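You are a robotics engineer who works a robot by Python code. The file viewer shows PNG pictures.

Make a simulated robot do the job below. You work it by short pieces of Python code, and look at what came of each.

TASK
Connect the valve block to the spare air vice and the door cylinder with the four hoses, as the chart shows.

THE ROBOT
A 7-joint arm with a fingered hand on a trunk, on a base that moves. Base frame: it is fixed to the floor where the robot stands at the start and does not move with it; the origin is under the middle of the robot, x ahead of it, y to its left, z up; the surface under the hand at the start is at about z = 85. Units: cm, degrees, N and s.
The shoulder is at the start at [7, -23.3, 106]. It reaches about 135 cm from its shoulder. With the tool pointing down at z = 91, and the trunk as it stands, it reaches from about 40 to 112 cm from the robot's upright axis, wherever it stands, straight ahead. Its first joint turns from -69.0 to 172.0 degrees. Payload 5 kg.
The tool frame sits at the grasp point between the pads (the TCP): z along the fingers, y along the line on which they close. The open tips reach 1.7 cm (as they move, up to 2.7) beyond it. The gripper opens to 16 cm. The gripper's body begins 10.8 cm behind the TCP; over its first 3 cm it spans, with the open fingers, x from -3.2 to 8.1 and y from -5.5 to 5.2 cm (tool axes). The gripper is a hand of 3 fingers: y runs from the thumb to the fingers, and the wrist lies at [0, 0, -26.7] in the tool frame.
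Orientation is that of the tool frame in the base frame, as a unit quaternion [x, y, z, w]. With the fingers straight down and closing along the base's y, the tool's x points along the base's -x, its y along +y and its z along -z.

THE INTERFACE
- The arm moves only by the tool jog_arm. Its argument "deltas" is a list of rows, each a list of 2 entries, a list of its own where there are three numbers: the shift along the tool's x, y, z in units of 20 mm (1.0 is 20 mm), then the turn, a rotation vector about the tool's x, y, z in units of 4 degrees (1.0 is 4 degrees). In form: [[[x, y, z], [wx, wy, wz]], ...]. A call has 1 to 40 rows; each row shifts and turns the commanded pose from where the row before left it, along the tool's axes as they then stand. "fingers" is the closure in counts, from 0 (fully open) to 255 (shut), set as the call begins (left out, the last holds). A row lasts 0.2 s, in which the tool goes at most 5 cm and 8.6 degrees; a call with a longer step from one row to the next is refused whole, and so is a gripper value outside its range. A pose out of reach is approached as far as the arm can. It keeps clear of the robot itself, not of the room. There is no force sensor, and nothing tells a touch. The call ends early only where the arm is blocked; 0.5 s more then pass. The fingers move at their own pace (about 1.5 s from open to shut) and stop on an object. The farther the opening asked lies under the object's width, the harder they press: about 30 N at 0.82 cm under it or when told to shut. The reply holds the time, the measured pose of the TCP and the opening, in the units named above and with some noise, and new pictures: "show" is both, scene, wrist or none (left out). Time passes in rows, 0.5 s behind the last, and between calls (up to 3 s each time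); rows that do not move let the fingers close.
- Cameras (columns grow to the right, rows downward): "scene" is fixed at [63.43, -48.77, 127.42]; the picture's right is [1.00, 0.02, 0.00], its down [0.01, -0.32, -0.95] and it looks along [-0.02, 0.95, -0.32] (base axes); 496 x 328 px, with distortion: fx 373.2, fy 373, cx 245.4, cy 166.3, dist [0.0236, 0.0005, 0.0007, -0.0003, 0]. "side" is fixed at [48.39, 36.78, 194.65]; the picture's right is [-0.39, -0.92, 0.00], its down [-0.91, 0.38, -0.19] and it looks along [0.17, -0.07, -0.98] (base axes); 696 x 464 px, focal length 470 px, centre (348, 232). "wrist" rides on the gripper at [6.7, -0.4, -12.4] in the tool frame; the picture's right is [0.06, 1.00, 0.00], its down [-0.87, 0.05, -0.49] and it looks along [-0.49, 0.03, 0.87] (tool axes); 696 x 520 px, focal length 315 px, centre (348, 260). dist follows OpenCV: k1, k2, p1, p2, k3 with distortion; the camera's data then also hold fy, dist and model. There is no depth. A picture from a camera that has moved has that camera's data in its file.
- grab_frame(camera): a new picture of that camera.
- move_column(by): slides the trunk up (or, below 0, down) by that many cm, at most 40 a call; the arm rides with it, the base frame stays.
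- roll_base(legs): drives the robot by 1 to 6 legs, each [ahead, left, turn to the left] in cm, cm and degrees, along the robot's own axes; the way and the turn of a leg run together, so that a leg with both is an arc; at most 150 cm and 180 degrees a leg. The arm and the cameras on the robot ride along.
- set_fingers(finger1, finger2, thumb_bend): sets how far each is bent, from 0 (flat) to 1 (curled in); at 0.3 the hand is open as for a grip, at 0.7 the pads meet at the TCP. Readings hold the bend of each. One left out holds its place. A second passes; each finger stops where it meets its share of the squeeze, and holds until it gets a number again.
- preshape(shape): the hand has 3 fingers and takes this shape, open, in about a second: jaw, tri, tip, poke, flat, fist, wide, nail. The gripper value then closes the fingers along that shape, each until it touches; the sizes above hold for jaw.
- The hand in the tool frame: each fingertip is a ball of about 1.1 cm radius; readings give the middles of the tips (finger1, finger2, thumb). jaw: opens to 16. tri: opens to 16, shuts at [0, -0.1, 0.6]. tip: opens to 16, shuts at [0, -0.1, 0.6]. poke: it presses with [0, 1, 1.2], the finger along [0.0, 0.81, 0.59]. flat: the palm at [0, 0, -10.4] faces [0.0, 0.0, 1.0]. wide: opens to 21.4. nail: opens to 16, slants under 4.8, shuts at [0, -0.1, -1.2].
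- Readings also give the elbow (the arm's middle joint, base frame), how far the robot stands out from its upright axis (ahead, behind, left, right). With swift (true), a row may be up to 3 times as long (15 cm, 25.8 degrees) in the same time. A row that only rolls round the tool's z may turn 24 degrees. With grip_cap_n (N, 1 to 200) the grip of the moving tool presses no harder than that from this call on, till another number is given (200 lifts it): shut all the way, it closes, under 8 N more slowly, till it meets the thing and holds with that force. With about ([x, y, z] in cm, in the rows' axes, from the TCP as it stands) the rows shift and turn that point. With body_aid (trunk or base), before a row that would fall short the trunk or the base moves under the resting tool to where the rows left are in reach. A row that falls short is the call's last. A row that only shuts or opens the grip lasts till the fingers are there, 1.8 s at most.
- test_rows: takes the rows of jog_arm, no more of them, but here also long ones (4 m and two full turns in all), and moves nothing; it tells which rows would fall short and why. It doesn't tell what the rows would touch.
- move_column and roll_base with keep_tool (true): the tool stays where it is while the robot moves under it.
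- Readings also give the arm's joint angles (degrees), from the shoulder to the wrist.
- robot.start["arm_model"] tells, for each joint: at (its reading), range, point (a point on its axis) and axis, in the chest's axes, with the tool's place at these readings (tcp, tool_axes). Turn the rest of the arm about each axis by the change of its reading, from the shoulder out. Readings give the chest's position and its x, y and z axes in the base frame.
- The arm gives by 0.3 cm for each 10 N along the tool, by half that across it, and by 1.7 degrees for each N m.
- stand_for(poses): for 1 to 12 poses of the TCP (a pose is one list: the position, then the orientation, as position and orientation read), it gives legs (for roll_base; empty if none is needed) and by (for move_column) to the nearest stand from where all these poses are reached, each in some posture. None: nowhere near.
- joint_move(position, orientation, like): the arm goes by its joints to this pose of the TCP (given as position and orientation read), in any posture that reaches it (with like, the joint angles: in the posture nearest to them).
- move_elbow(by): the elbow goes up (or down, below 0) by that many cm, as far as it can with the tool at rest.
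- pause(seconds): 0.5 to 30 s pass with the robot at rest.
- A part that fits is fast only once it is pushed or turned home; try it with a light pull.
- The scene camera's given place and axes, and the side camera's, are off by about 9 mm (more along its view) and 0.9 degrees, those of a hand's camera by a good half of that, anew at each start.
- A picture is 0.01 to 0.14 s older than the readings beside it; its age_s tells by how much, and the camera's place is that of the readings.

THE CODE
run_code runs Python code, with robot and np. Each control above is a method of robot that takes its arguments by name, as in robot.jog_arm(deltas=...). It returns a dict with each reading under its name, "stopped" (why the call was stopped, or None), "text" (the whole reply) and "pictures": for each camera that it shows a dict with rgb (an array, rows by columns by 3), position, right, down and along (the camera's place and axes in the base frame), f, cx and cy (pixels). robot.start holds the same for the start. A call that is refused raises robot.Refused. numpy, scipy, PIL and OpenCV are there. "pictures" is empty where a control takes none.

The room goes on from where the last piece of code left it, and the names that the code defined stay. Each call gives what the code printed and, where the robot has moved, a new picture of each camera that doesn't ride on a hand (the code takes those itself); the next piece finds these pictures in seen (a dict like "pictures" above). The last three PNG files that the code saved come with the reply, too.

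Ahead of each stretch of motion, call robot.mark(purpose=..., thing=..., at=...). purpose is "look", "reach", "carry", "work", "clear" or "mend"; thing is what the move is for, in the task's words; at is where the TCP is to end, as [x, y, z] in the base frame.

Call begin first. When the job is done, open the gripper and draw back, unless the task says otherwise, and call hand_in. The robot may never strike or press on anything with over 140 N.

Request:
begin()

```text
The code runs in /workdir/runs/start0.
clock: 0.0
position: [59.59, -4.1, 121.7]
orientation: [0.0, 1.0, 0.0, -0.001]
width: 16.01
shape: jaw
bend: [0.3, 0.3, 0.3]
fingertips: [[1.53, 8.96, 0.69], [-1.49, 9.06, 0.68], [0.01, -9.18, 0.58]]
joint angles: [152.7, 20.4, -112.6, 101.6, -83.7, 56.7, 72.2]
elbow: [32.88, -39.54, 153.06]
trunk travel left (down, up): [-45.0, 49.0]
robot x, y, heading: [-0.12, -0.03, 0.1]
stands out: [65.8, 28.0, 28.0, 48.6]
chest position: [0.31, -0.29, 105.97]
chest axes: [[1.0, 0.0, -0.0033], [0.0, 1.0, 0.0026], [0.0033, -0.0026, 1.0]]
at 0 s; pictures: scene, side
```

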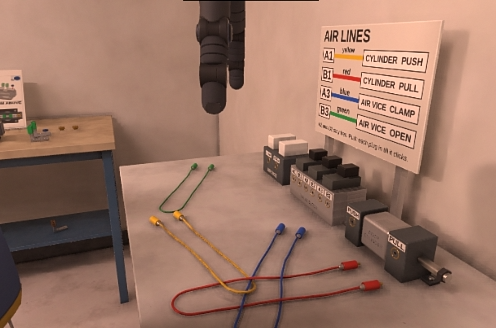

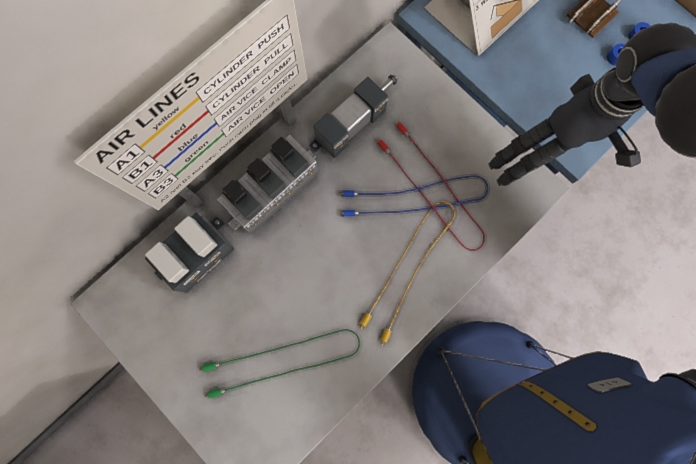

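```python
import numpy as np, cv2, json
from PIL import Image
print(robot.start.keys())
for k,v in robot.start.items():
    if k not in('pictures','text'): print(k, v)
for n,p in robot.start['pictures'].items():
    print(n, {k:(v if k!='rgb' else v.shape) for k,v in p.items()})
r=robot.grab_frame(camera='wrist')
print(r['text'])
p=r['pictures']['wrist']; print({k:(v if k!='rgb' else v.shape) for k,v in p.items()})
Image.fromarray(p['rgb']).save('w0.png')
def up(img,box,s,name):
    x0,y0,x1,y1=box
    im=cv2.resize(img[y0:y1,x0:x1],None,fx=s,fy=s,interpolation=cv2.INTER_CUBIC)
    Image.fromarray(im).save(name)
up(robot.start['pictures']['scene']['rgb'],(130,0,496,328),3.5,'sc.png')
up(robot.start['pictures']['side']['rgb'],(60,0,560,464),2.4,'si.png')
```

```text
dict_keys(['stopped', 'text', 'clock', 'position', 'orientation', 'width', 'shape', 'bend', 'fingertips', 'joint angles', 'elbow', 'trunk travel left (down, up)', 'robot x, y, heading', 'stands out', 'chest position', 'chest axes', 'pictures', 'arm_model'])
stopped None
clock 0.0
position [59.59, -4.1, 121.7]
orientation [0.0, 1.0, 0.0, -0.001]
width 16.01
shape jaw
bend [0.3, 0.3, 0.3]
fingertips [[1.53, 8.96, 0.69], [-1.49, 9.06, 0.68], [0.01, -9.18, 0.58]]
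joint angles [152.7, 20.4, -112.6, 101.6, -83.7, 56.7, 72.2]
elbow [32.88, -39.54, 153.06]
trunk travel left (down, up) [-45.0, 49.0]
robot x, y, heading [-0.12, -0.03, 0.1]
stands out [65.8, 28.0, 28.0, 48.6]
chest position [0.31, -0.29, 105.97]
chest axes [[1.0, 0.0, -0.0033], [0.0, 1.0, 0.0026], [0.0033, -0.0026, 1.0]]
arm_model {'at': [152.65, 20.36, -112.59, 101.59, -83.68, 56.74, 72.15], 'range': [[-66.0, 170.0], [-23.0, 147.0], [-147.0, 147.0], [2.0, 144.0], [-84.0, 84.0], [-115.0, 115.0], [-172.0, 172.0]], 'point': [[6.65, -14.25, 0.11], [6.65, -23.05, 0.14], [13.86, -28.87, 14.2], [32.52, -39.2, 47.44], [51.12, -0.9, 47.99], [58.64, -3.33, 42.87], [58.68, -3.35, 37.37]], 'axis': [[0.0, -1.0, 0.0026], [0.8898, -0.0012, -0.4564], [0.4279, -0.3458, 0.8351], [-0.7605, 0.3615, 0.5394], [0.5173, -0.1647, 0.8398], [0.3064, 0.9519, -0.002], [0.0056, -0.0039, -1.0]], 'slides': [False, False, False, False, False, False, False], 'tcp': [58.79, -3.43, 16.2], 'tool_axes': [[-1.0, -0.0002, -0.0056], [-0.0001, 1.0, -0.0039], [0.0056, -0.0039, -1.0]]}
scene {'position': array([ 63.43, -48.77, 127.42]), 'right': array([0.9998, 0.0204, 0.    ]), 'down': array([ 0.0065, -0.3192, -0.9477]), 'along': array([-0.0193,  0.9475, -0.3192]), 'f': 373.2, 'cx': 245.4, 'cy': 166.3, 'fy': 373.0, 'dist': array([ 0.0236,  0.0005,  0.0007, -0.0003,  0.    ]), 'model': 'radial', 'age_s': 0.104, 'rgb': (328, 496, 3)}
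wrist {'position': array([ 52.9 ,  -4.58, 134.14]), 'right': array([-0.0623,  0.998 ,  0.0012]), 'down': array([0.8698, 0.0538, 0.4904]), 'along': array([ 0.4894,  0.0316, -0.8715]), 'f': 314.7, 'cx': 348.0, 'cy': 260.0, 'age_s': 0.115, 'rgb': (520, 696, 3)}
side {'position': array([ 48.39,  36.78, 194.65]), 'right': array([-0.3894, -0.9211,  0.    ]), 'down': array([-0.9051,  0.3826, -0.1853]), 'along': array([ 0.1707, -0.0722, -0.9827]), 'f': 469.9, 'cx': 348.0, 'cy': 232.0, 'age_s': 0.125, 'rgb': (464, 696, 3)}
taken
{'position': array([ 52.9 ,  -4.58, 134.14]), 'right': array([-0.0623,  0.998 ,  0.0012]), 'down': array([0.8698, 0.0538, 0.4904]), 'along': array([ 0.4894,  0.0316, -0.8715]), 'f': 314.7, 'cx': 348.0, 'cy': 260.0, 'age_s': 0.115, 'rgb': (520, 696, 3)}
at 0 s; pictures: w0.png, sc.png, si.png
```

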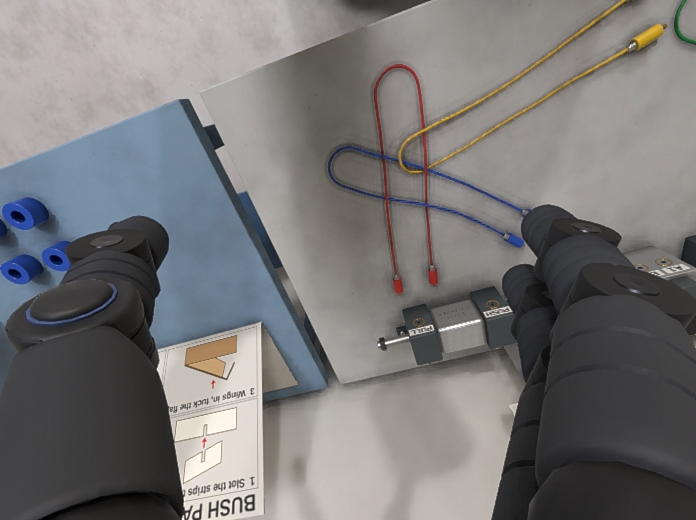

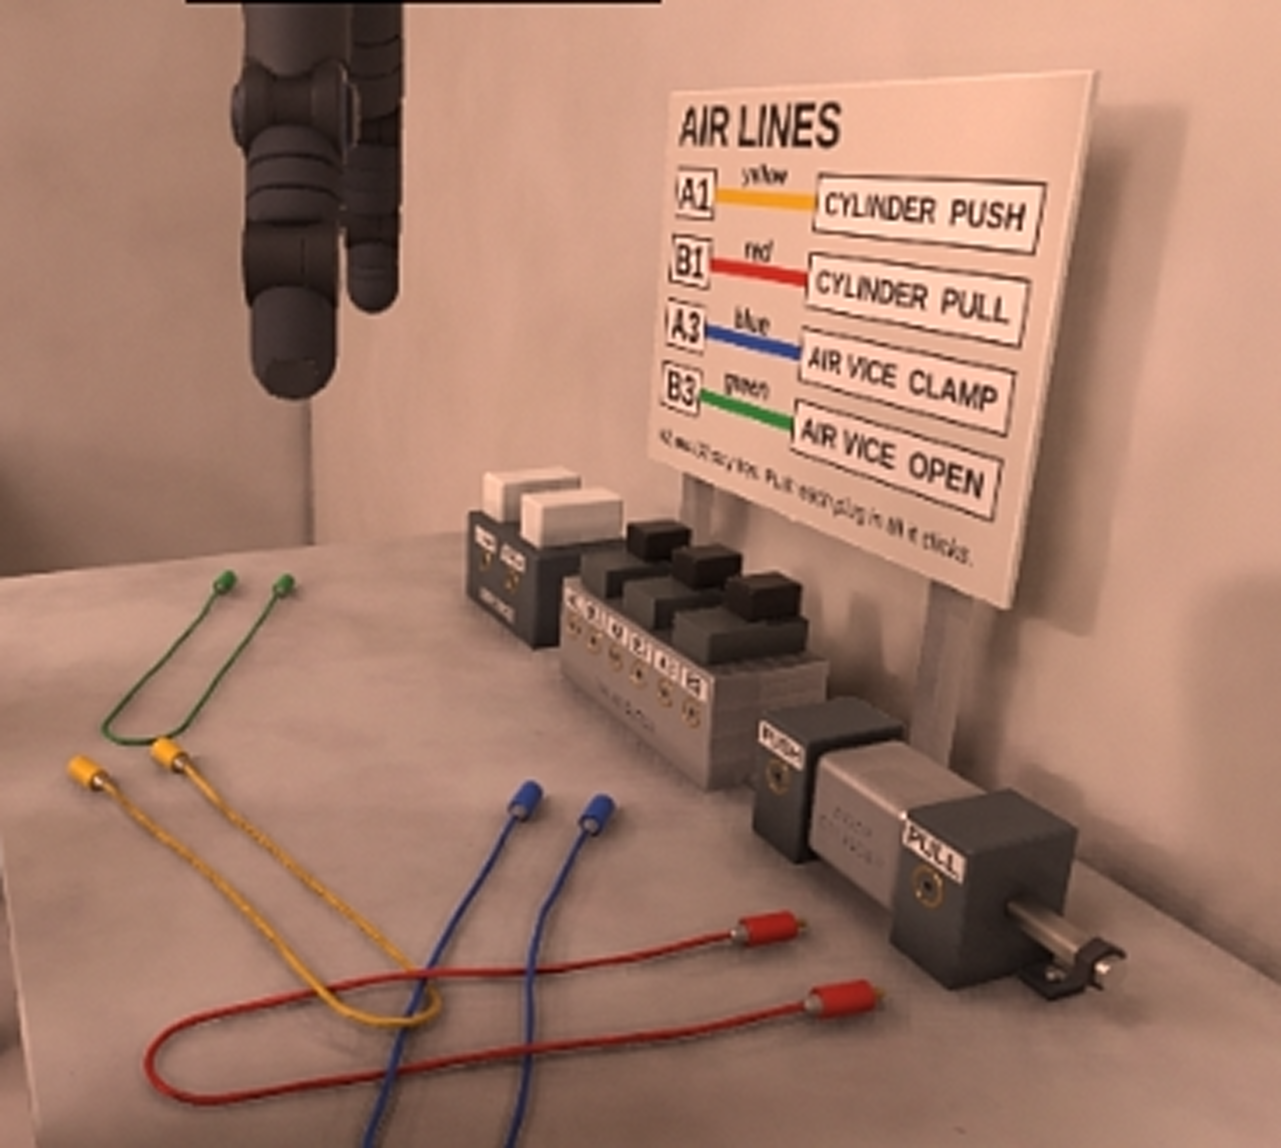

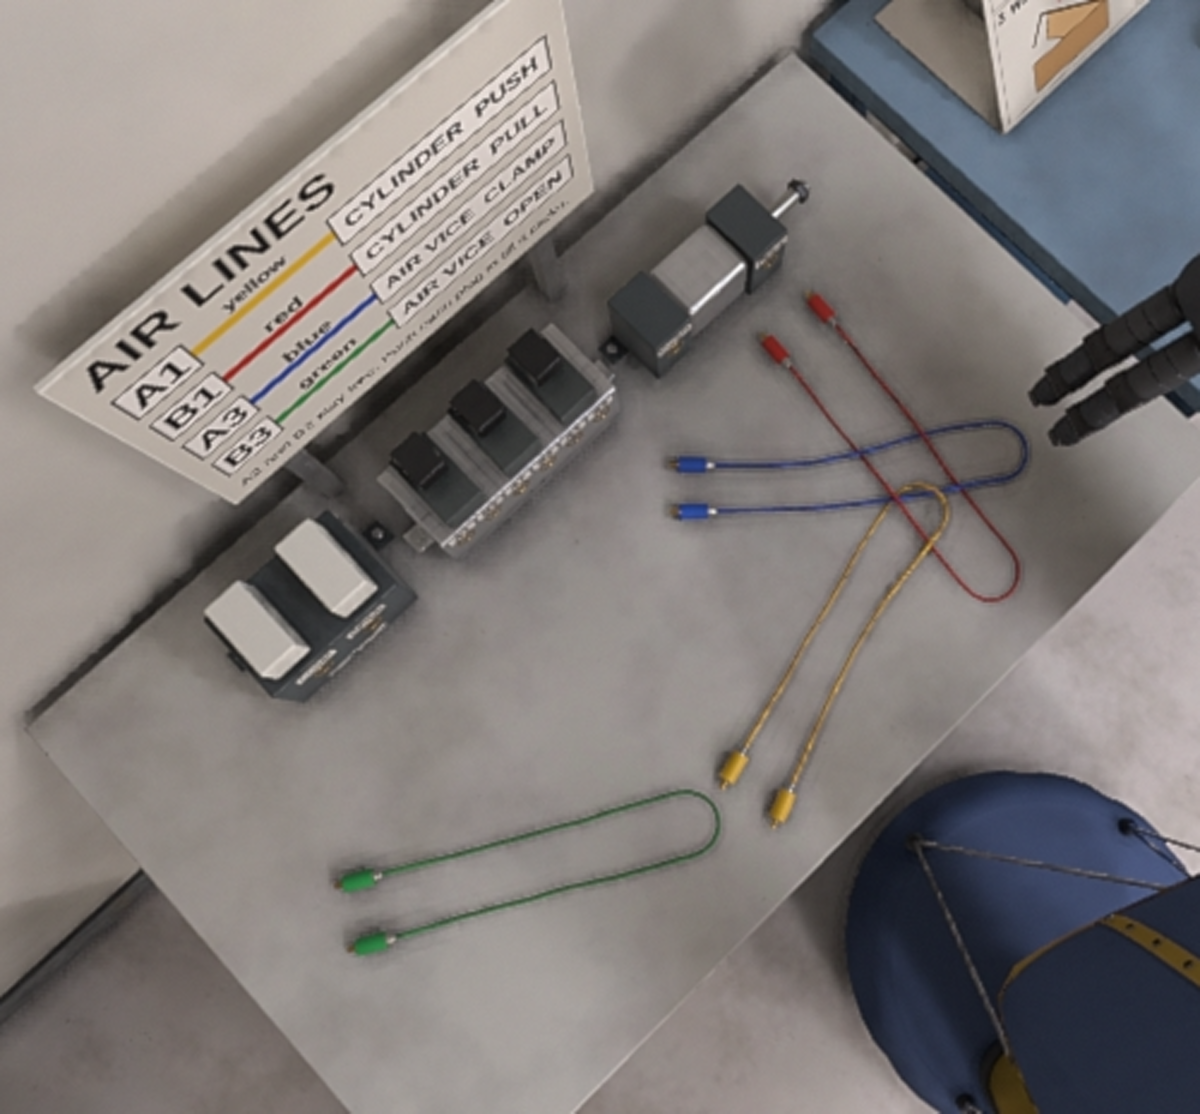

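```python
from scipy.spatial.transform import Rotation as Rot
from scipy.optimize import least_squares
def avg(cam,n=8):
    ps=[robot.grab_frame(camera=cam)['pictures'][cam] for i in range(n)]
    p=dict(ps[-1]); p['rgb']=np.mean([q['rgb'].astype(float) for q in ps],0).round().astype(np.uint8)
    for k in ('position','right','down','along'):
        p[k]=np.mean([q[k] for q in ps],0)
    return p
def crop(p,box,s,name=None,grid=True,gain=1.0,step=10):
    img=p['rgb'] if isinstance(p,dict) else p
    x0,y0,x1,y1=[int(v) for v in box]
    x0=max(x0,0);y0=max(y0,0);x1=min(x1,img.shape[1]);y1=min(y1,img.shape[0])
    im=cv2.resize(img[y0:y1,x0:x1],None,fx=s,fy=s,interpolation=cv2.INTER_LANCZOS4)
    im=np.clip(im.astype(float)*gain,0,255).astype(np.uint8)
    if grid:
        for x in range((x0+step-1)//step*step,x1,step):
            X=int((x-x0+0.5)*s); cv2.line(im,(X,0),(X,8),(0,255,255),1); cv2.putText(im,str(x),(X-12,20),0,0.4,(0,255,255),1)
        for y in range((y0+step-1)//step*step,y1,step):
            Y=int((y-y0+0.5)*s); cv2.line(im,(0,Y),(8,Y),(0,255,255),1); cv2.putText(im,str(y),(10,Y+4),0,0.4,(0,255,255),1)
    if name: Image.fromarray(im).save(name)
    return im
S0=avg('scene',12); D0=avg('side',12); W0=avg('wrist',12)
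crop(S0,(255,125,455,295),6,'a.png',gain=1.3)
crop(D0,(135,65,415,300),4.5,'b.png',gain=1.3)
crop(W0,(360,200,560,380),6,'c.png',gain=1.3)
```

```text
at 0 s; pictures: a.png, b.png, c.png
```

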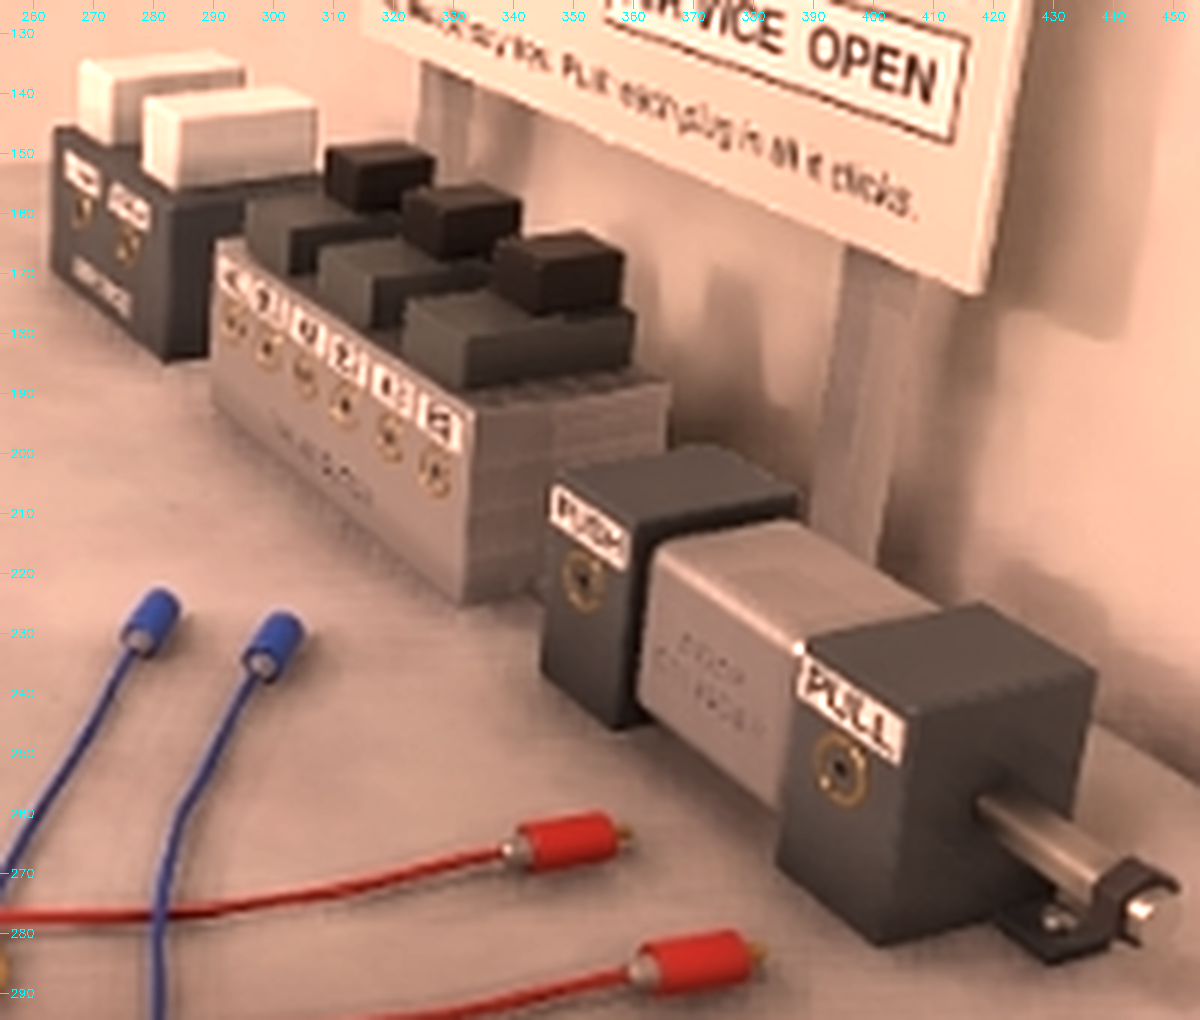

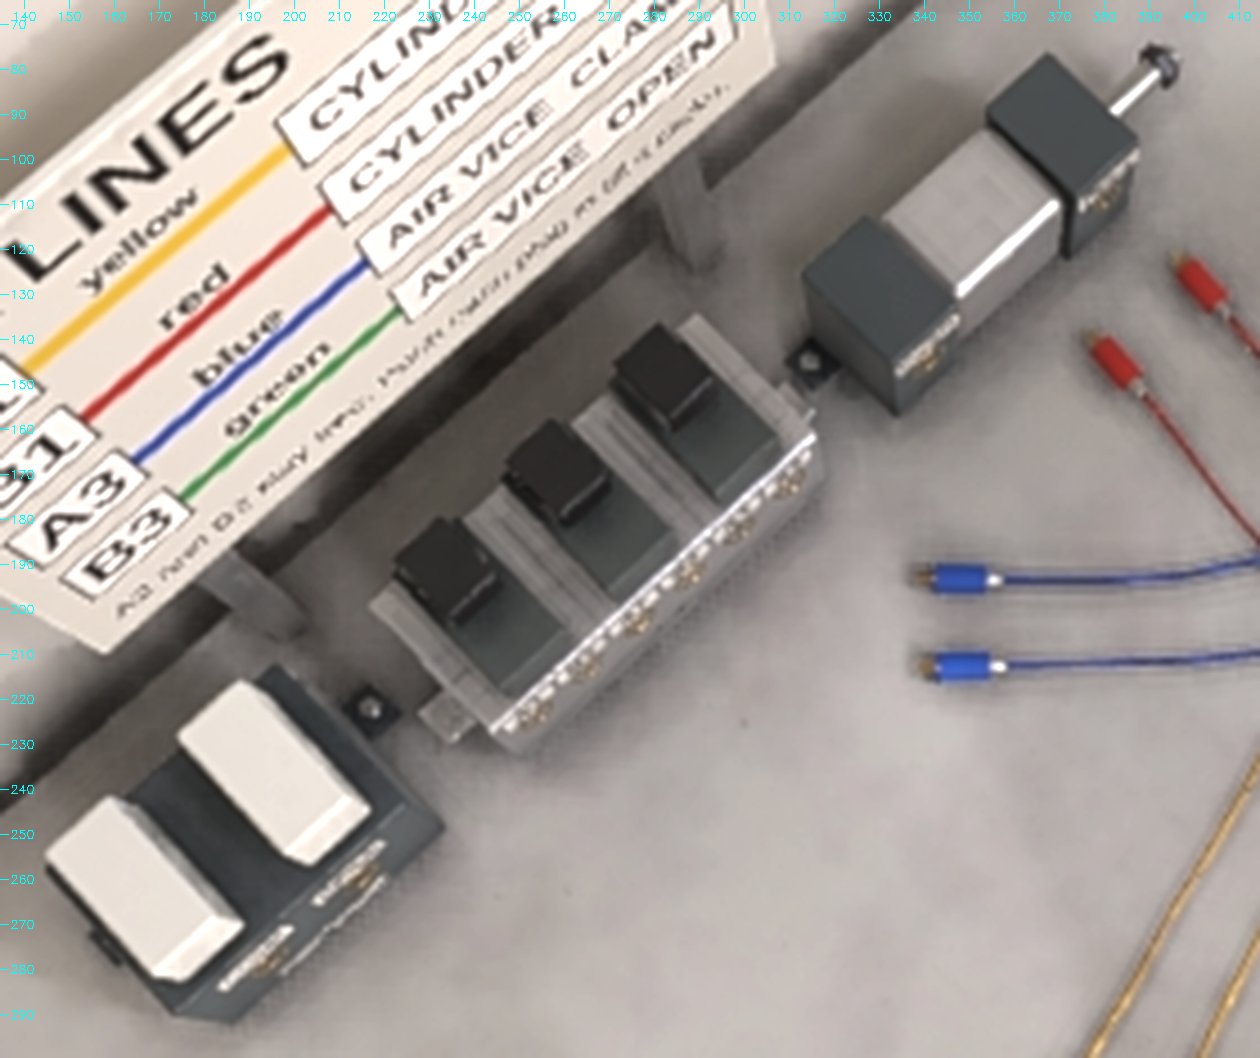

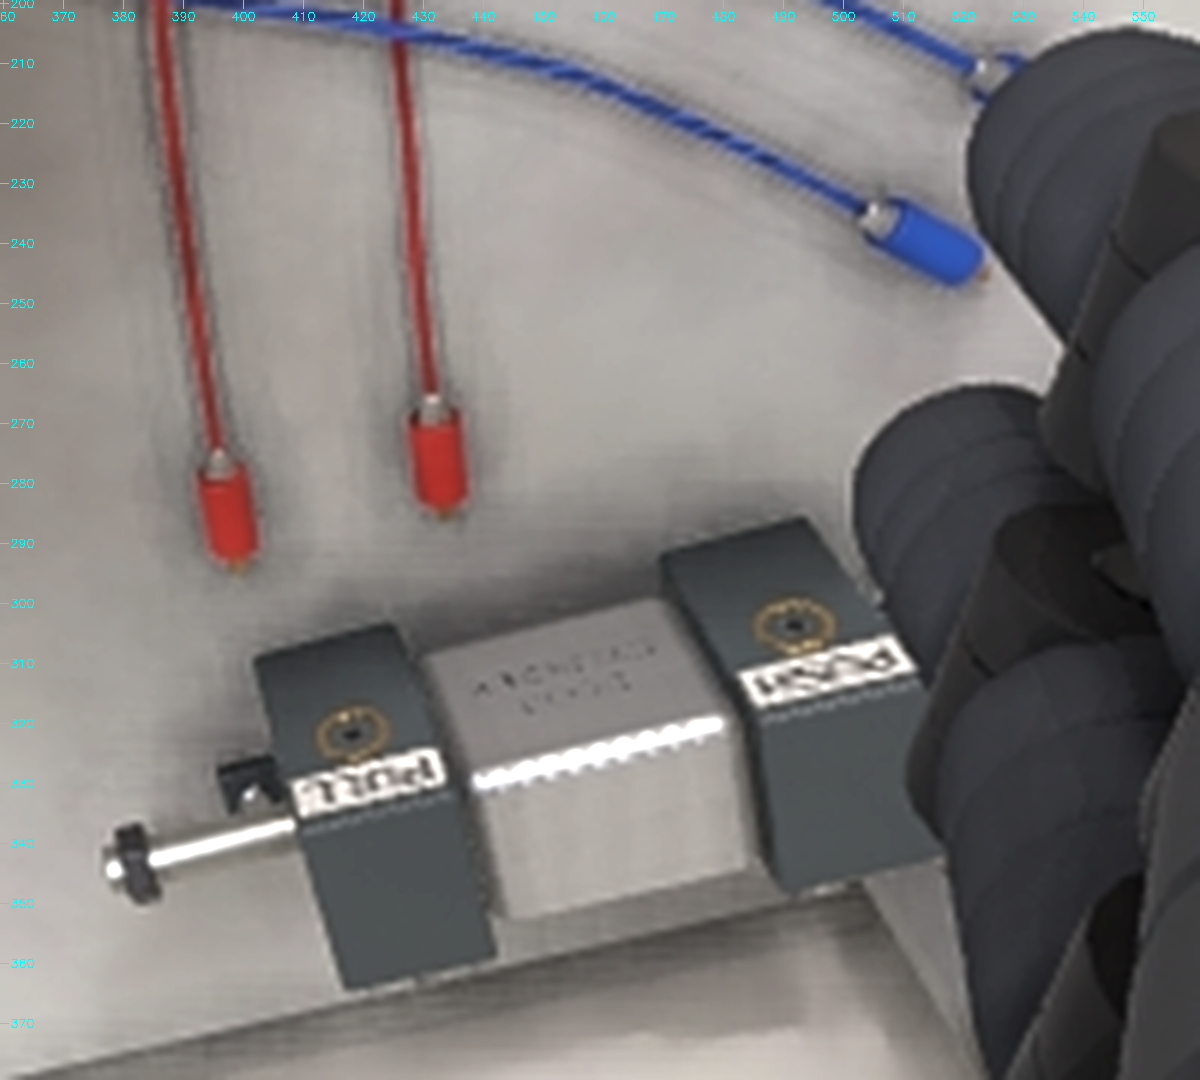

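```python
def ray(p,uv):
    u,v=uv
    if 'dist' in p:
        K=np.array([[p['f'],0,p['cx']],[0,p.get('fy',p['f']),p['cy']],[0,0,1]])
        x,y=cv2.undistortPoints(np.array([[[u,v]]],float),K,p['dist'])[0,0]
    else:
        x,y=(u-p['cx'])/p['f'],(v-p['cy'])/p['f']
    d=p['right']*x+p['down']*y+p['along']
    return np.array(p['position'],float),d/np.linalg.norm(d)
def proj(p,X):
    d=np.array(X,float)-p['position']
    z=d@p['along']; x=d@p['right']/z; y=d@p['down']/z
    if 'dist' in p:
        k1,k2,p1,p2,k3=p['dist']; r2=x*x+y*y; g=1+k1*r2+k2*r2**2+k3*r2**3
        x,y=x*g+2*p1*x*y+p2*(r2+2*x*x), y*g+p1*(r2+2*y*y)+2*p2*x*y
    return np.stack([p['cx']+p['f']*x,p['cy']+p.get('fy',p['f'])*y],-1)
def onz(p,uv,z):
    o,d=ray(p,uv); return o+d*(z-o[2])/d[2]
def tri(obs):
    A=np.zeros((3,3));b=np.zeros(3)
    for p,uv in obs:
        o,d=ray(p,uv);M=np.eye(3)-np.outer(d,d);A+=M;b+=M@o
    X=np.linalg.solve(A,b)
    return X,[np.round(proj(p,X)-uv,1) for p,uv in obs]
np.set_printoptions(precision=2,suppress=True,linewidth=150)
pts={'PULL':[(S0,(394.3,252.2)),(D0,(379.5,109)),(W0,(418,321.7))],
'PUSH':[(S0,(351.3,221)),(D0,(340.5,144)),(W0,(491.8,303.6))],
'B3':[(S0,(326.7,202.7)),(D0,(310,171.5))],
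'A3':[(S0,(319,197.3)),(D0,(298.5,182))],
'B1':[(S0,(298.7,182)),(D0,(264,213))],
'A1':[(S0,(293,178)),(D0,(253,223))],
'V2':[(S0,(275.3,165)),(D0,(215.5,259.5))],
'V1':[(S0,(268,159)),(D0,(193.5,279))],
'r1':[(S0,(349,264.7)),(D0,(382.4,145)),(W0,(432.3,276))],
'r2':[(S0,(370.3,284.8)),(D0,(401.6,127.7)),(W0,(397.3,285))],
'b1':[(S0,(300,232)),(D0,(347.8,193.2)),(W0,(513.5,239.6))],
'b2':[(S0,(279.3,228)),(D0,(348.5,212.5))],
}
for k,o in pts.items(): print(k,*tri(o))
crop(S0,(135,150,325,328),6,'a.png',gain=1.3)
crop(D0,(390,150,500,260),10,'b.png',gain=1.3)
crop(W0,(315,50,475,230),6,'c.png',gain=1.3)
```

```text
PULL [89.68 10.74 90.95] [array([3.6, 1.6]), array([2. , 3.8]), array([2.6, 3.5])]
PUSH [84.98 22.65 91.06] [array([3.2, 1.3]), array([2.2, 4.7]), array([2.4, 4.4])]
B3 [81.68 31.8  91.67] [array([ 3.8, -1. ]), array([1.3, 3.7])]
A3 [80.44 35.13 91.58] [array([ 3.6, -0.9]), array([1.3, 3.7])]
B1 [76.67 44.9  91.76] [array([ 3.3, -0.8]), array([1.5, 3.7])]
A1 [75.47 47.98 91.75] [array([ 3.3, -0.8]), array([1.6, 3.8])]
V2 [71.07 58.43 91.97] [array([ 2.6, -0.6]), array([1.5, 3.4])]
V1 [69.   64.3  91.98] [array([ 2.2, -0.5]), array([1.4, 3. ])]
r1 [82.44 12.79 86.92] [array([3.5, 1.2]), array([2.2, 4. ]), array([2.2, 3.4])]
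r2 [84.67  6.77 86.95] [array([4. , 1.1]), array([2., 4.]), array([1.9, 3.2])]
b1 [74.58 25.08 86.94] [array([2.6, 1.5]), array([2.7, 4. ]), array([2.9, 4.3])]
b2 [70.38 26.98 87.41] [array([ 3.7, -0.7]), array([1.5, 3.3])]
at 0 s; pictures: a.png, b.png, c.png
```

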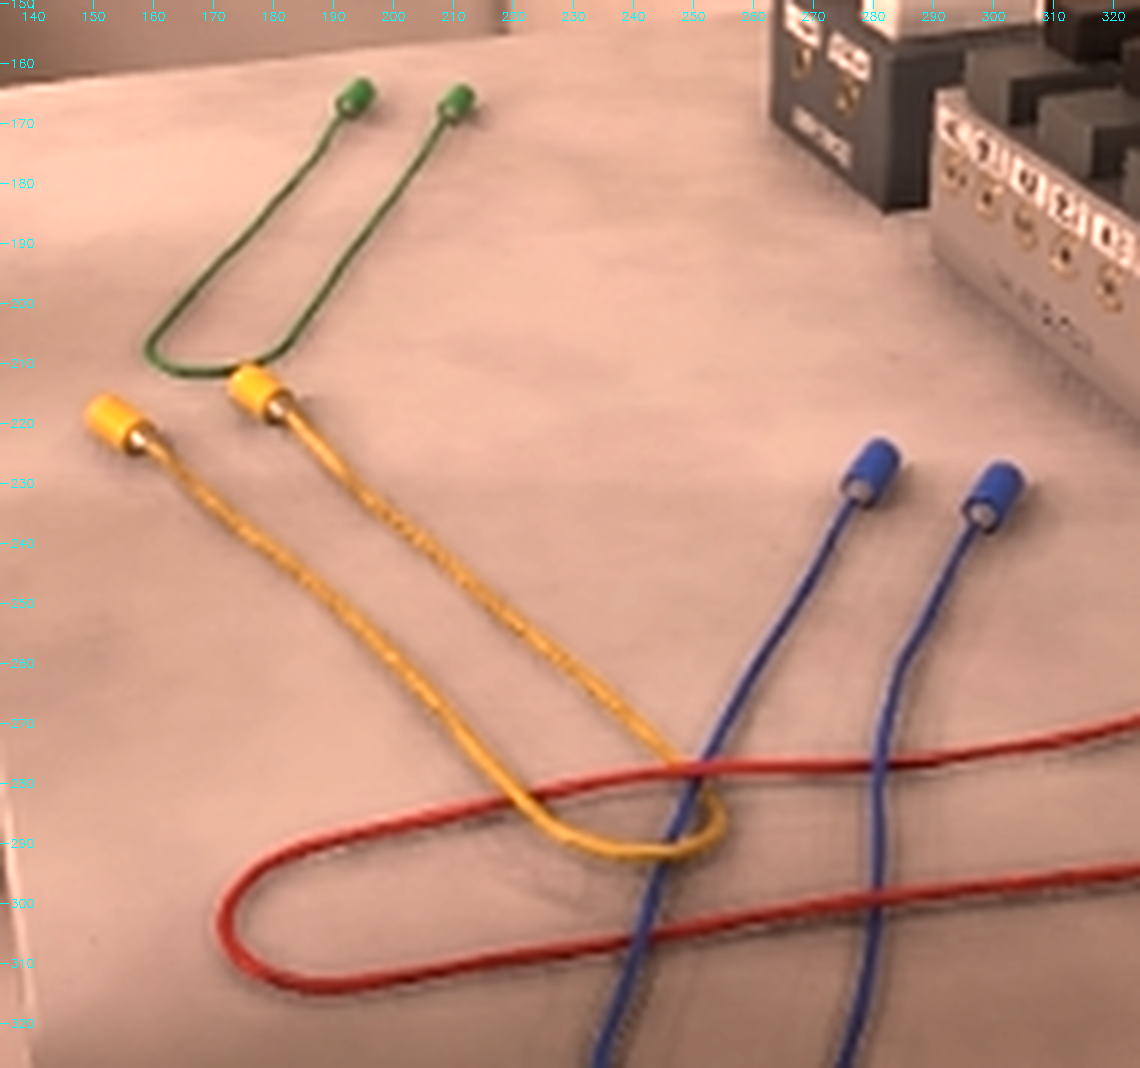

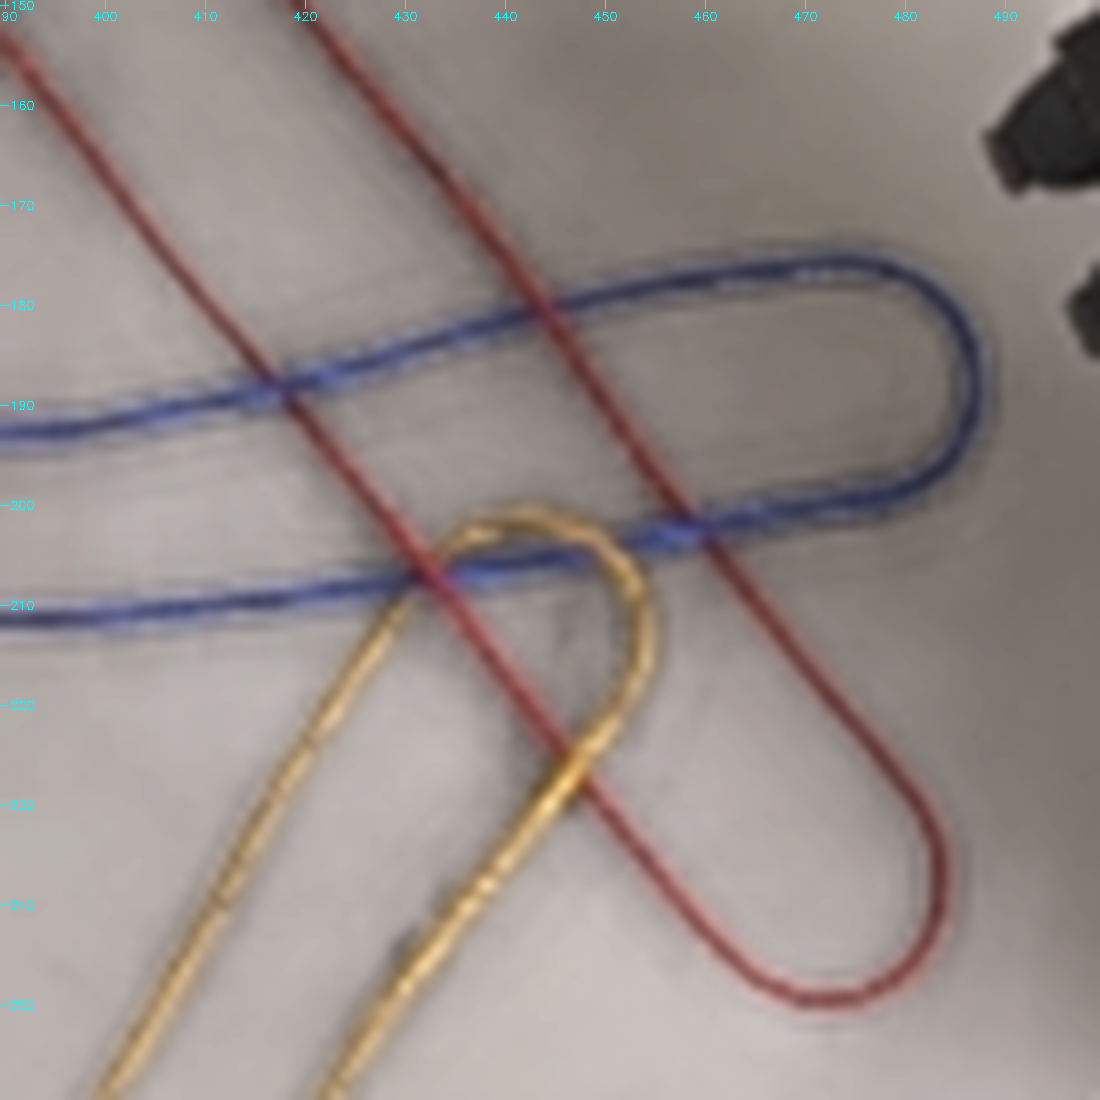

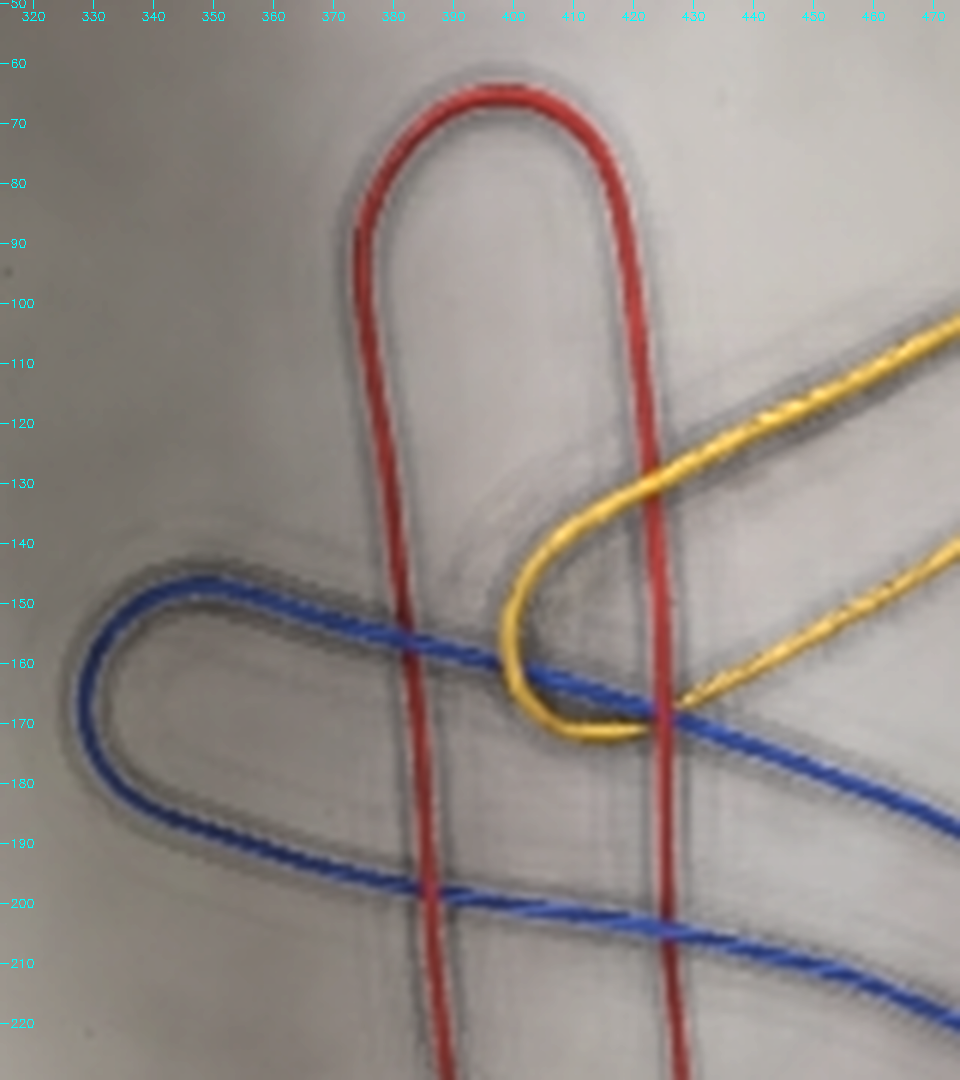

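```python
crop(S0,(185,0,260,125),8,'a.png',gain=2.2)
crop(D0,(480,70,660,200),7,'b.png',gain=2.2)
crop(D0,(185,300,410,410),5.5,'c.png',gain=1.3)
for k,uv in {'tab_bl':(72,300),'tab_br':(390,22),'tab_fr':(573,182),'front':(300,464),'left':(205,464),'y1':(366,320),'y2':(386,336),'g1':(209,367),'g2':(214,393)}.items():
    print(k,onz(D0,uv,86))
```

```text
tab_bl [77.28 93.2  86.  ]
tab_br [113.63  -2.52  86.  ]
tab_fr [ 57.48 -25.72  86.  ]
front [24.48 58.1  86.  ]
left [32.44 76.94 86.  ]
y1 [46.93 32.95 86.  ]
y2 [41.9 30.2 86. ]
g1 [51.1  69.31 86.  ]
g2 [45.44 70.17 86.  ]
at 0 s; pictures: a.png, b.png, c.png
```

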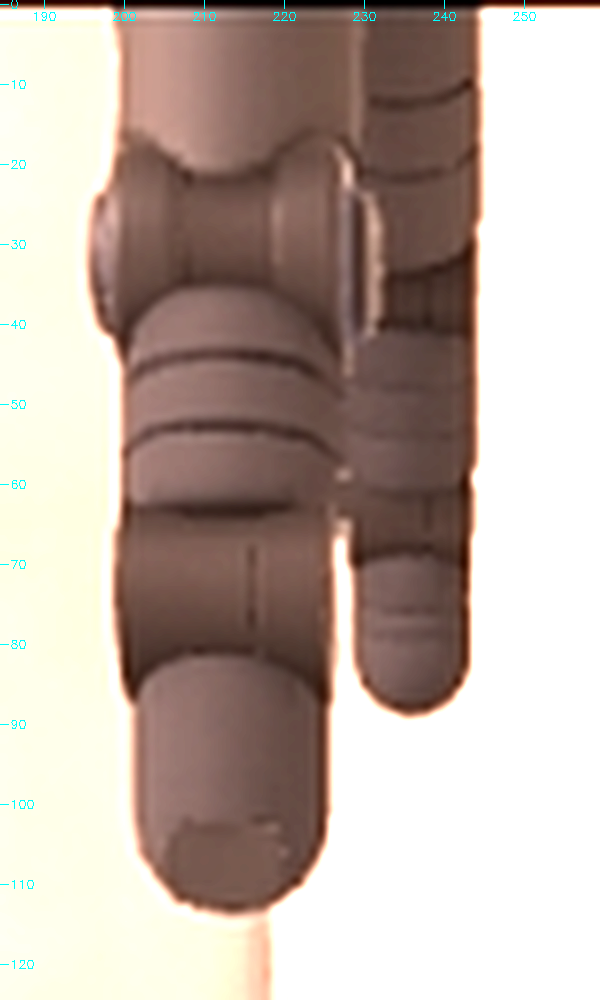

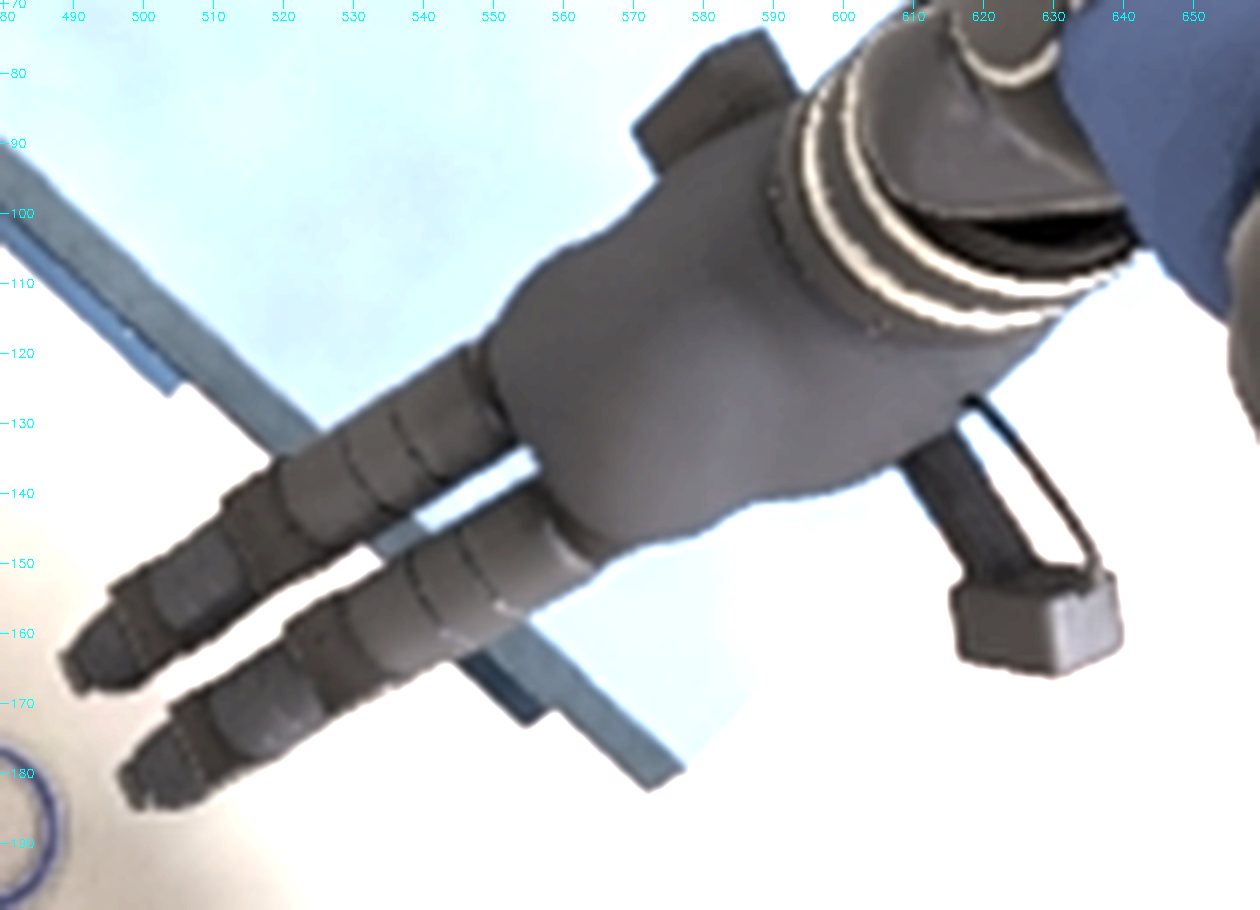

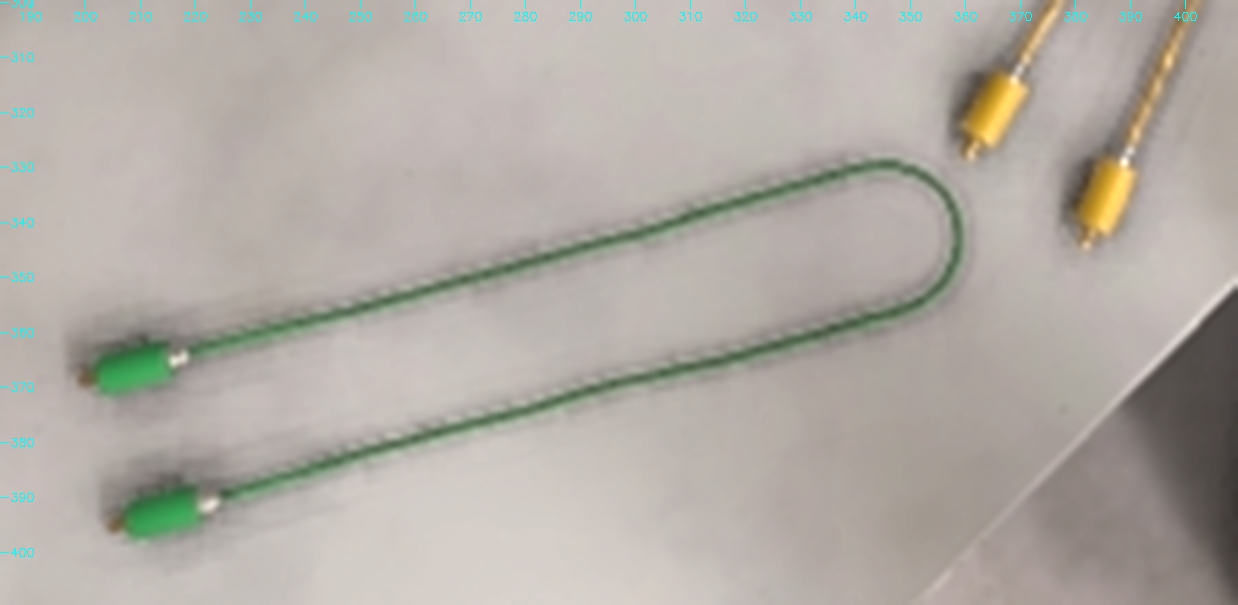

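```python
R0=Rot.from_quat([0,1,0,0])
def Rz(d): return Rot.from_euler('z',d,degrees=True)
def unit(v): v=np.array(v,float); return v/np.linalg.norm(v)
def dirv(d): return np.array([np.cos(np.radians(d)),np.sin(np.radians(d)),0])
def yaw_of(a,b,z=86.8):
    d=onz(D0,b,z)-onz(D0,a,z); return np.degrees(np.arctan2(d[1],d[0]))
plugs={'r1':((388,151.5),(377,138.5)),'r2':((407,134),(396,121.5)),'b1':((355.5,193.3),(338.5,193)),'b2':((356.5,212.4),(339.5,212.6)),
'y1':((369.5,312.5),(360.7,327.5)),'y2':((389.3,328.5),(381.8,344)),'g1':((217,364.3),(199.5,368)),'g2':((222.7,391),(205,394.8))}
G={}
for k,(a,b) in plugs.items():
    c=(onz(D0,a,86.8)+onz(D0,b,86.8))/2; G[k]=(c,yaw_of(a,b)); print(k,c,round(G[k][1],1))
ports={k:tri(pts[k])[0] for k in ['PULL','PUSH','B3','A3','B1','A1','V2','V1']}
SIG=22.6
poses={}
for k,(c,y) in G.items(): poses[k]=(np.r_[c[:2],87.5],Rz(y+SIG)*R0)
n=dirv(21.2)
for k,P in ports.items():
    R=Rz(21.2+SIG)*R0
    if k in('A3','A1'): R=Rot.from_rotvec(-np.radians(35)*n)*R
    poses[k]=(P-2.5*n+[0,0,1],R)
def L(p): return [float(v) for v in p[0]]+[float(v) for v in p[1].as_quat()]
for k,p in poses.items():
    r=robot.stand_for(poses=[L(p)]); print(k,r['text'].replace('\n',' | '))
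ks=['r2','b1','y1','y2','g1','g2','PULL','B3','A3','A1','V2','V1']
r=robot.stand_for(poses=[L(poses[k]) for k in ks]); print(r)
```

```text
r1 [83.61 12.83 86.8 ] 15.4
r2 [85.87  6.78 86.8 ] 16.0
b1 [75.86 25.42 86.8 ] 66.0
b2 [71.43 27.04 86.8 ] 67.8
y1 [47.02 33.16 86.8 ] 126.0
y2 [41.94 30.36 86.8 ] 130.1
g1 [51.32 69.16 86.8 ] 78.7
g2 [45.5  69.95 86.8 ] 78.8
r1 legs: [] | by: 0.0
r2 legs: [] | by: 0.0
b1 legs: [] | by: 0.0
b2 legs: [] | by: 0.0
y1 legs: [] | by: 0.0
y2 legs: [] | by: 0.0
g1 legs: [[0.0, 15.0, 0.0], [0.0, 0.0, 15.0]] | by: 0.0
g2 legs: [[0.0, 15.0, 0.0], [0.0, 0.0, 15.0]] | by: 0.0
PULL legs: [] | by: 0.0
PUSH legs: [[7.5, 0.0, 0.0]] | by: 0.0
B3 legs: [[7.5, 0.0, 0.0]] | by: 0.0
A3 legs: [[0.0, 7.5, 0.0], [0.0, 0.0, 15.0]] | by: 10.0
B1 legs: [[7.5, 7.5, 0.0]] | by: 0.0
A1 legs: [[7.5, 7.5, 0.0], [0.0, 0.0, 30.0]] | by: 0.0
V2 legs: [[7.5, 15.0, 0.0]] | by: 0.0
V1 legs: [[7.5, 22.5, 0.0]] | by: 0.0
{'stopped': None, 'text': 'legs: [[7.5, 7.5, 0.0], [0.0, 0.0, 30.0]]\nby: 0.0', 'legs': [[7.5, 7.5, 0.0], [0.0, 0.0, 30.0]], 'by': 0.0, 'pictures': {}}
at 0 s; pictures: scene, side
```

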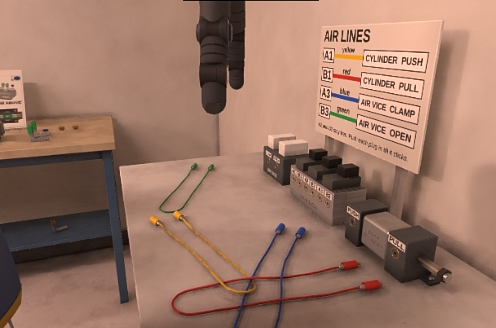

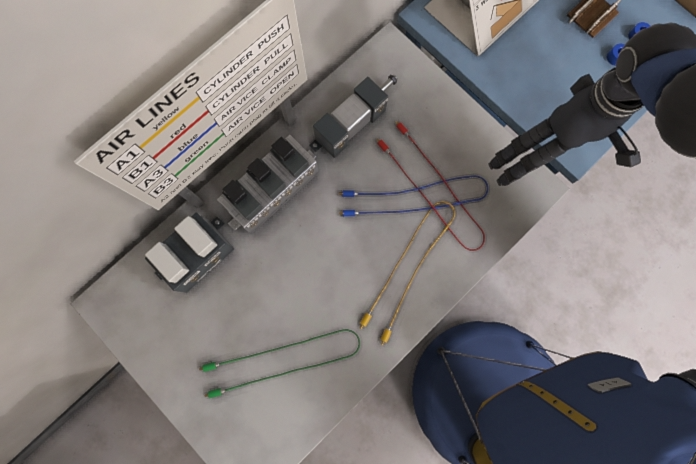

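```python
AM=robot.start['arm_model']
Q0=np.array(AM['at']);RNG=np.array(AM['range']);PT=np.array(AM['point']);AX=np.array([unit(a) for a in AM['axis']])
TC=np.array(AM['tcp']);TA=np.array(AM['tool_axes']).T
def rodr(a,t):
    K=np.array([[0,-a[2],a[1]],[a[2],0,-a[0]],[-a[1],a[0],0]]);return np.eye(3)+np.sin(t)*K+(1-np.cos(t))*K@K
def fk(q,full=False):
    R=np.eye(3);t=np.zeros(3);ps=[];ax=[]
    for i in range(7):
        ps.append(R@PT[i]+t);ax.append(R@AX[i])
        Ri=rodr(AX[i],np.radians(q[i]-Q0[i]));ti=PT[i]-Ri@PT[i]
        t=R@ti+t;R=R@Ri
    if full: return R@TC+t,R@TA,np.array(ps),np.array(ax)
    return R@TC+t,R@TA
MID=RNG.mean(1);HALF=(RNG[:,1]-RNG[:,0])/2
def ik(p,R,q0,it=120):
    q=np.array(q0,float)
    for i in range(it):
        t,Rc,ps,ax=fk(q,True)
        e=np.r_[p-t,30*Rot.from_matrix(R@Rc.T).as_rotvec()]
        J=np.vstack([np.cross(ax,t-ps).T,30*ax.T])
        Jp=J.T@np.linalg.inv(J@J.T+4*np.eye(6))
        s=(q-MID)/HALF
        g=-s**7*0.25-0.02*s
        N=np.eye(7)-np.linalg.pinv(J)@J
        dq=Jp@e+(N@g if i<it-15 else 0)
        m=np.abs(dq).max()
        if m>0.25: dq*=0.25/m
        q=np.clip(q+np.degrees(dq),RNG[:,0],RNG[:,1])
    t,Rc=fk(q);err=np.linalg.norm(np.r_[p-t,30*Rot.from_matrix(R@Rc.T).as_rotvec()])
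    return q,err,np.min(np.minimum(q-RNG[:,0],RNG[:,1]-q))
def tochest(pose,b):
    x,y,h,zc=b
    Rb=Rz(h); return Rb.inv().apply(pose[0]-np.array([x,y,zc])),(Rb.inv()*pose[1]).as_matrix()
U=dirv(21.2);V=dirv(111.2)
import itertools,time
t0=time.time();res=[]
ks=['r2','y2','g2','PULL','A3','A1','V1']
for u,v,h,zc in itertools.product([8],[10,22,34],[21,40],[96,106,118,130]):
    xy=u*U+v*V;b=(xy[0],xy[1],h,zc);ms=[]
    for k in ks:
        q,e,m=ik(*tochest(poses[k],b),Q0,70);ms.append(m if e<0.3 else -e)
    print(u,v,h,zc,np.round(ms,0))
print(time.time()-t0)
```

```text
8 10 21 96 [ 5.  9.  6.  5.  2. -2. 12.]
8 10 21 106 [ 7.  5.  6.  7.  4.  1. 15.]
8 10 21 118 [ 9.  4.  5.  9.  4.  2. 15.]
8 10 21 130 [11.  8.  4. 11.  4.  1. 15.]
8 10 40 96 [-7. -0. 17. -5. -4. -5. 12.]
8 10 40 106 [-1. -5. 18.  0.  1.  1. 13.]
8 10 40 118 [-1. -6. 18. -0.  2.  3. 14.]
8 10 40 130 [ 4. -2. 17.  3.  3.  3. 15.]
8 22 21 96 [ 1.  2. 19.  1.  2.  1. 14.]
8 22 21 106 [ 3. -3. 18.  3.  3.  3. 15.]
8 22 21 118 [ 6. -3. 17.  6.  4.  4. 16.]
8 22 21 130 [10.  1. 16.  9.  4.  4. 16.]
8 22 40 96 [-20.  -8.  16. -19.  -8.  -4.  10.]
8 22 40 106 [-15. -13.  17. -13.  -3.   1.  12.]
8 22 40 118 [ -9. -14.  17.  -5.   0.   2.  13.]
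8 22 40 130 [ 2. -9. 17. -1.  1.  3. 14.]
8 34 21 96 [ 0. -1. 19.  0.  0.  2. 13.]
8 34 21 106 [ 0. -6. 19.  0.  2.  3. 14.]
8 34 21 118 [ 4. -7. 19.  3.  3.  4. 15.]
8 34 21 130 [ 8. -3. 18.  7.  3.  5. 15.]
8 34 40 96 [-24. -10.  14. -25. -14.  -7.   7.]
8 34 40 106 [-27. -15.  15. -23. -10.  -2.   9.]
8 34 40 118 [-10. -16.  16. -15.  -4.   0.  10.]
8 34 40 130 [  3. -12.  16.  -3.   0.   2.  12.]
15.192012786865234
at 0 s; pictures: none, as the robot has not moved
```

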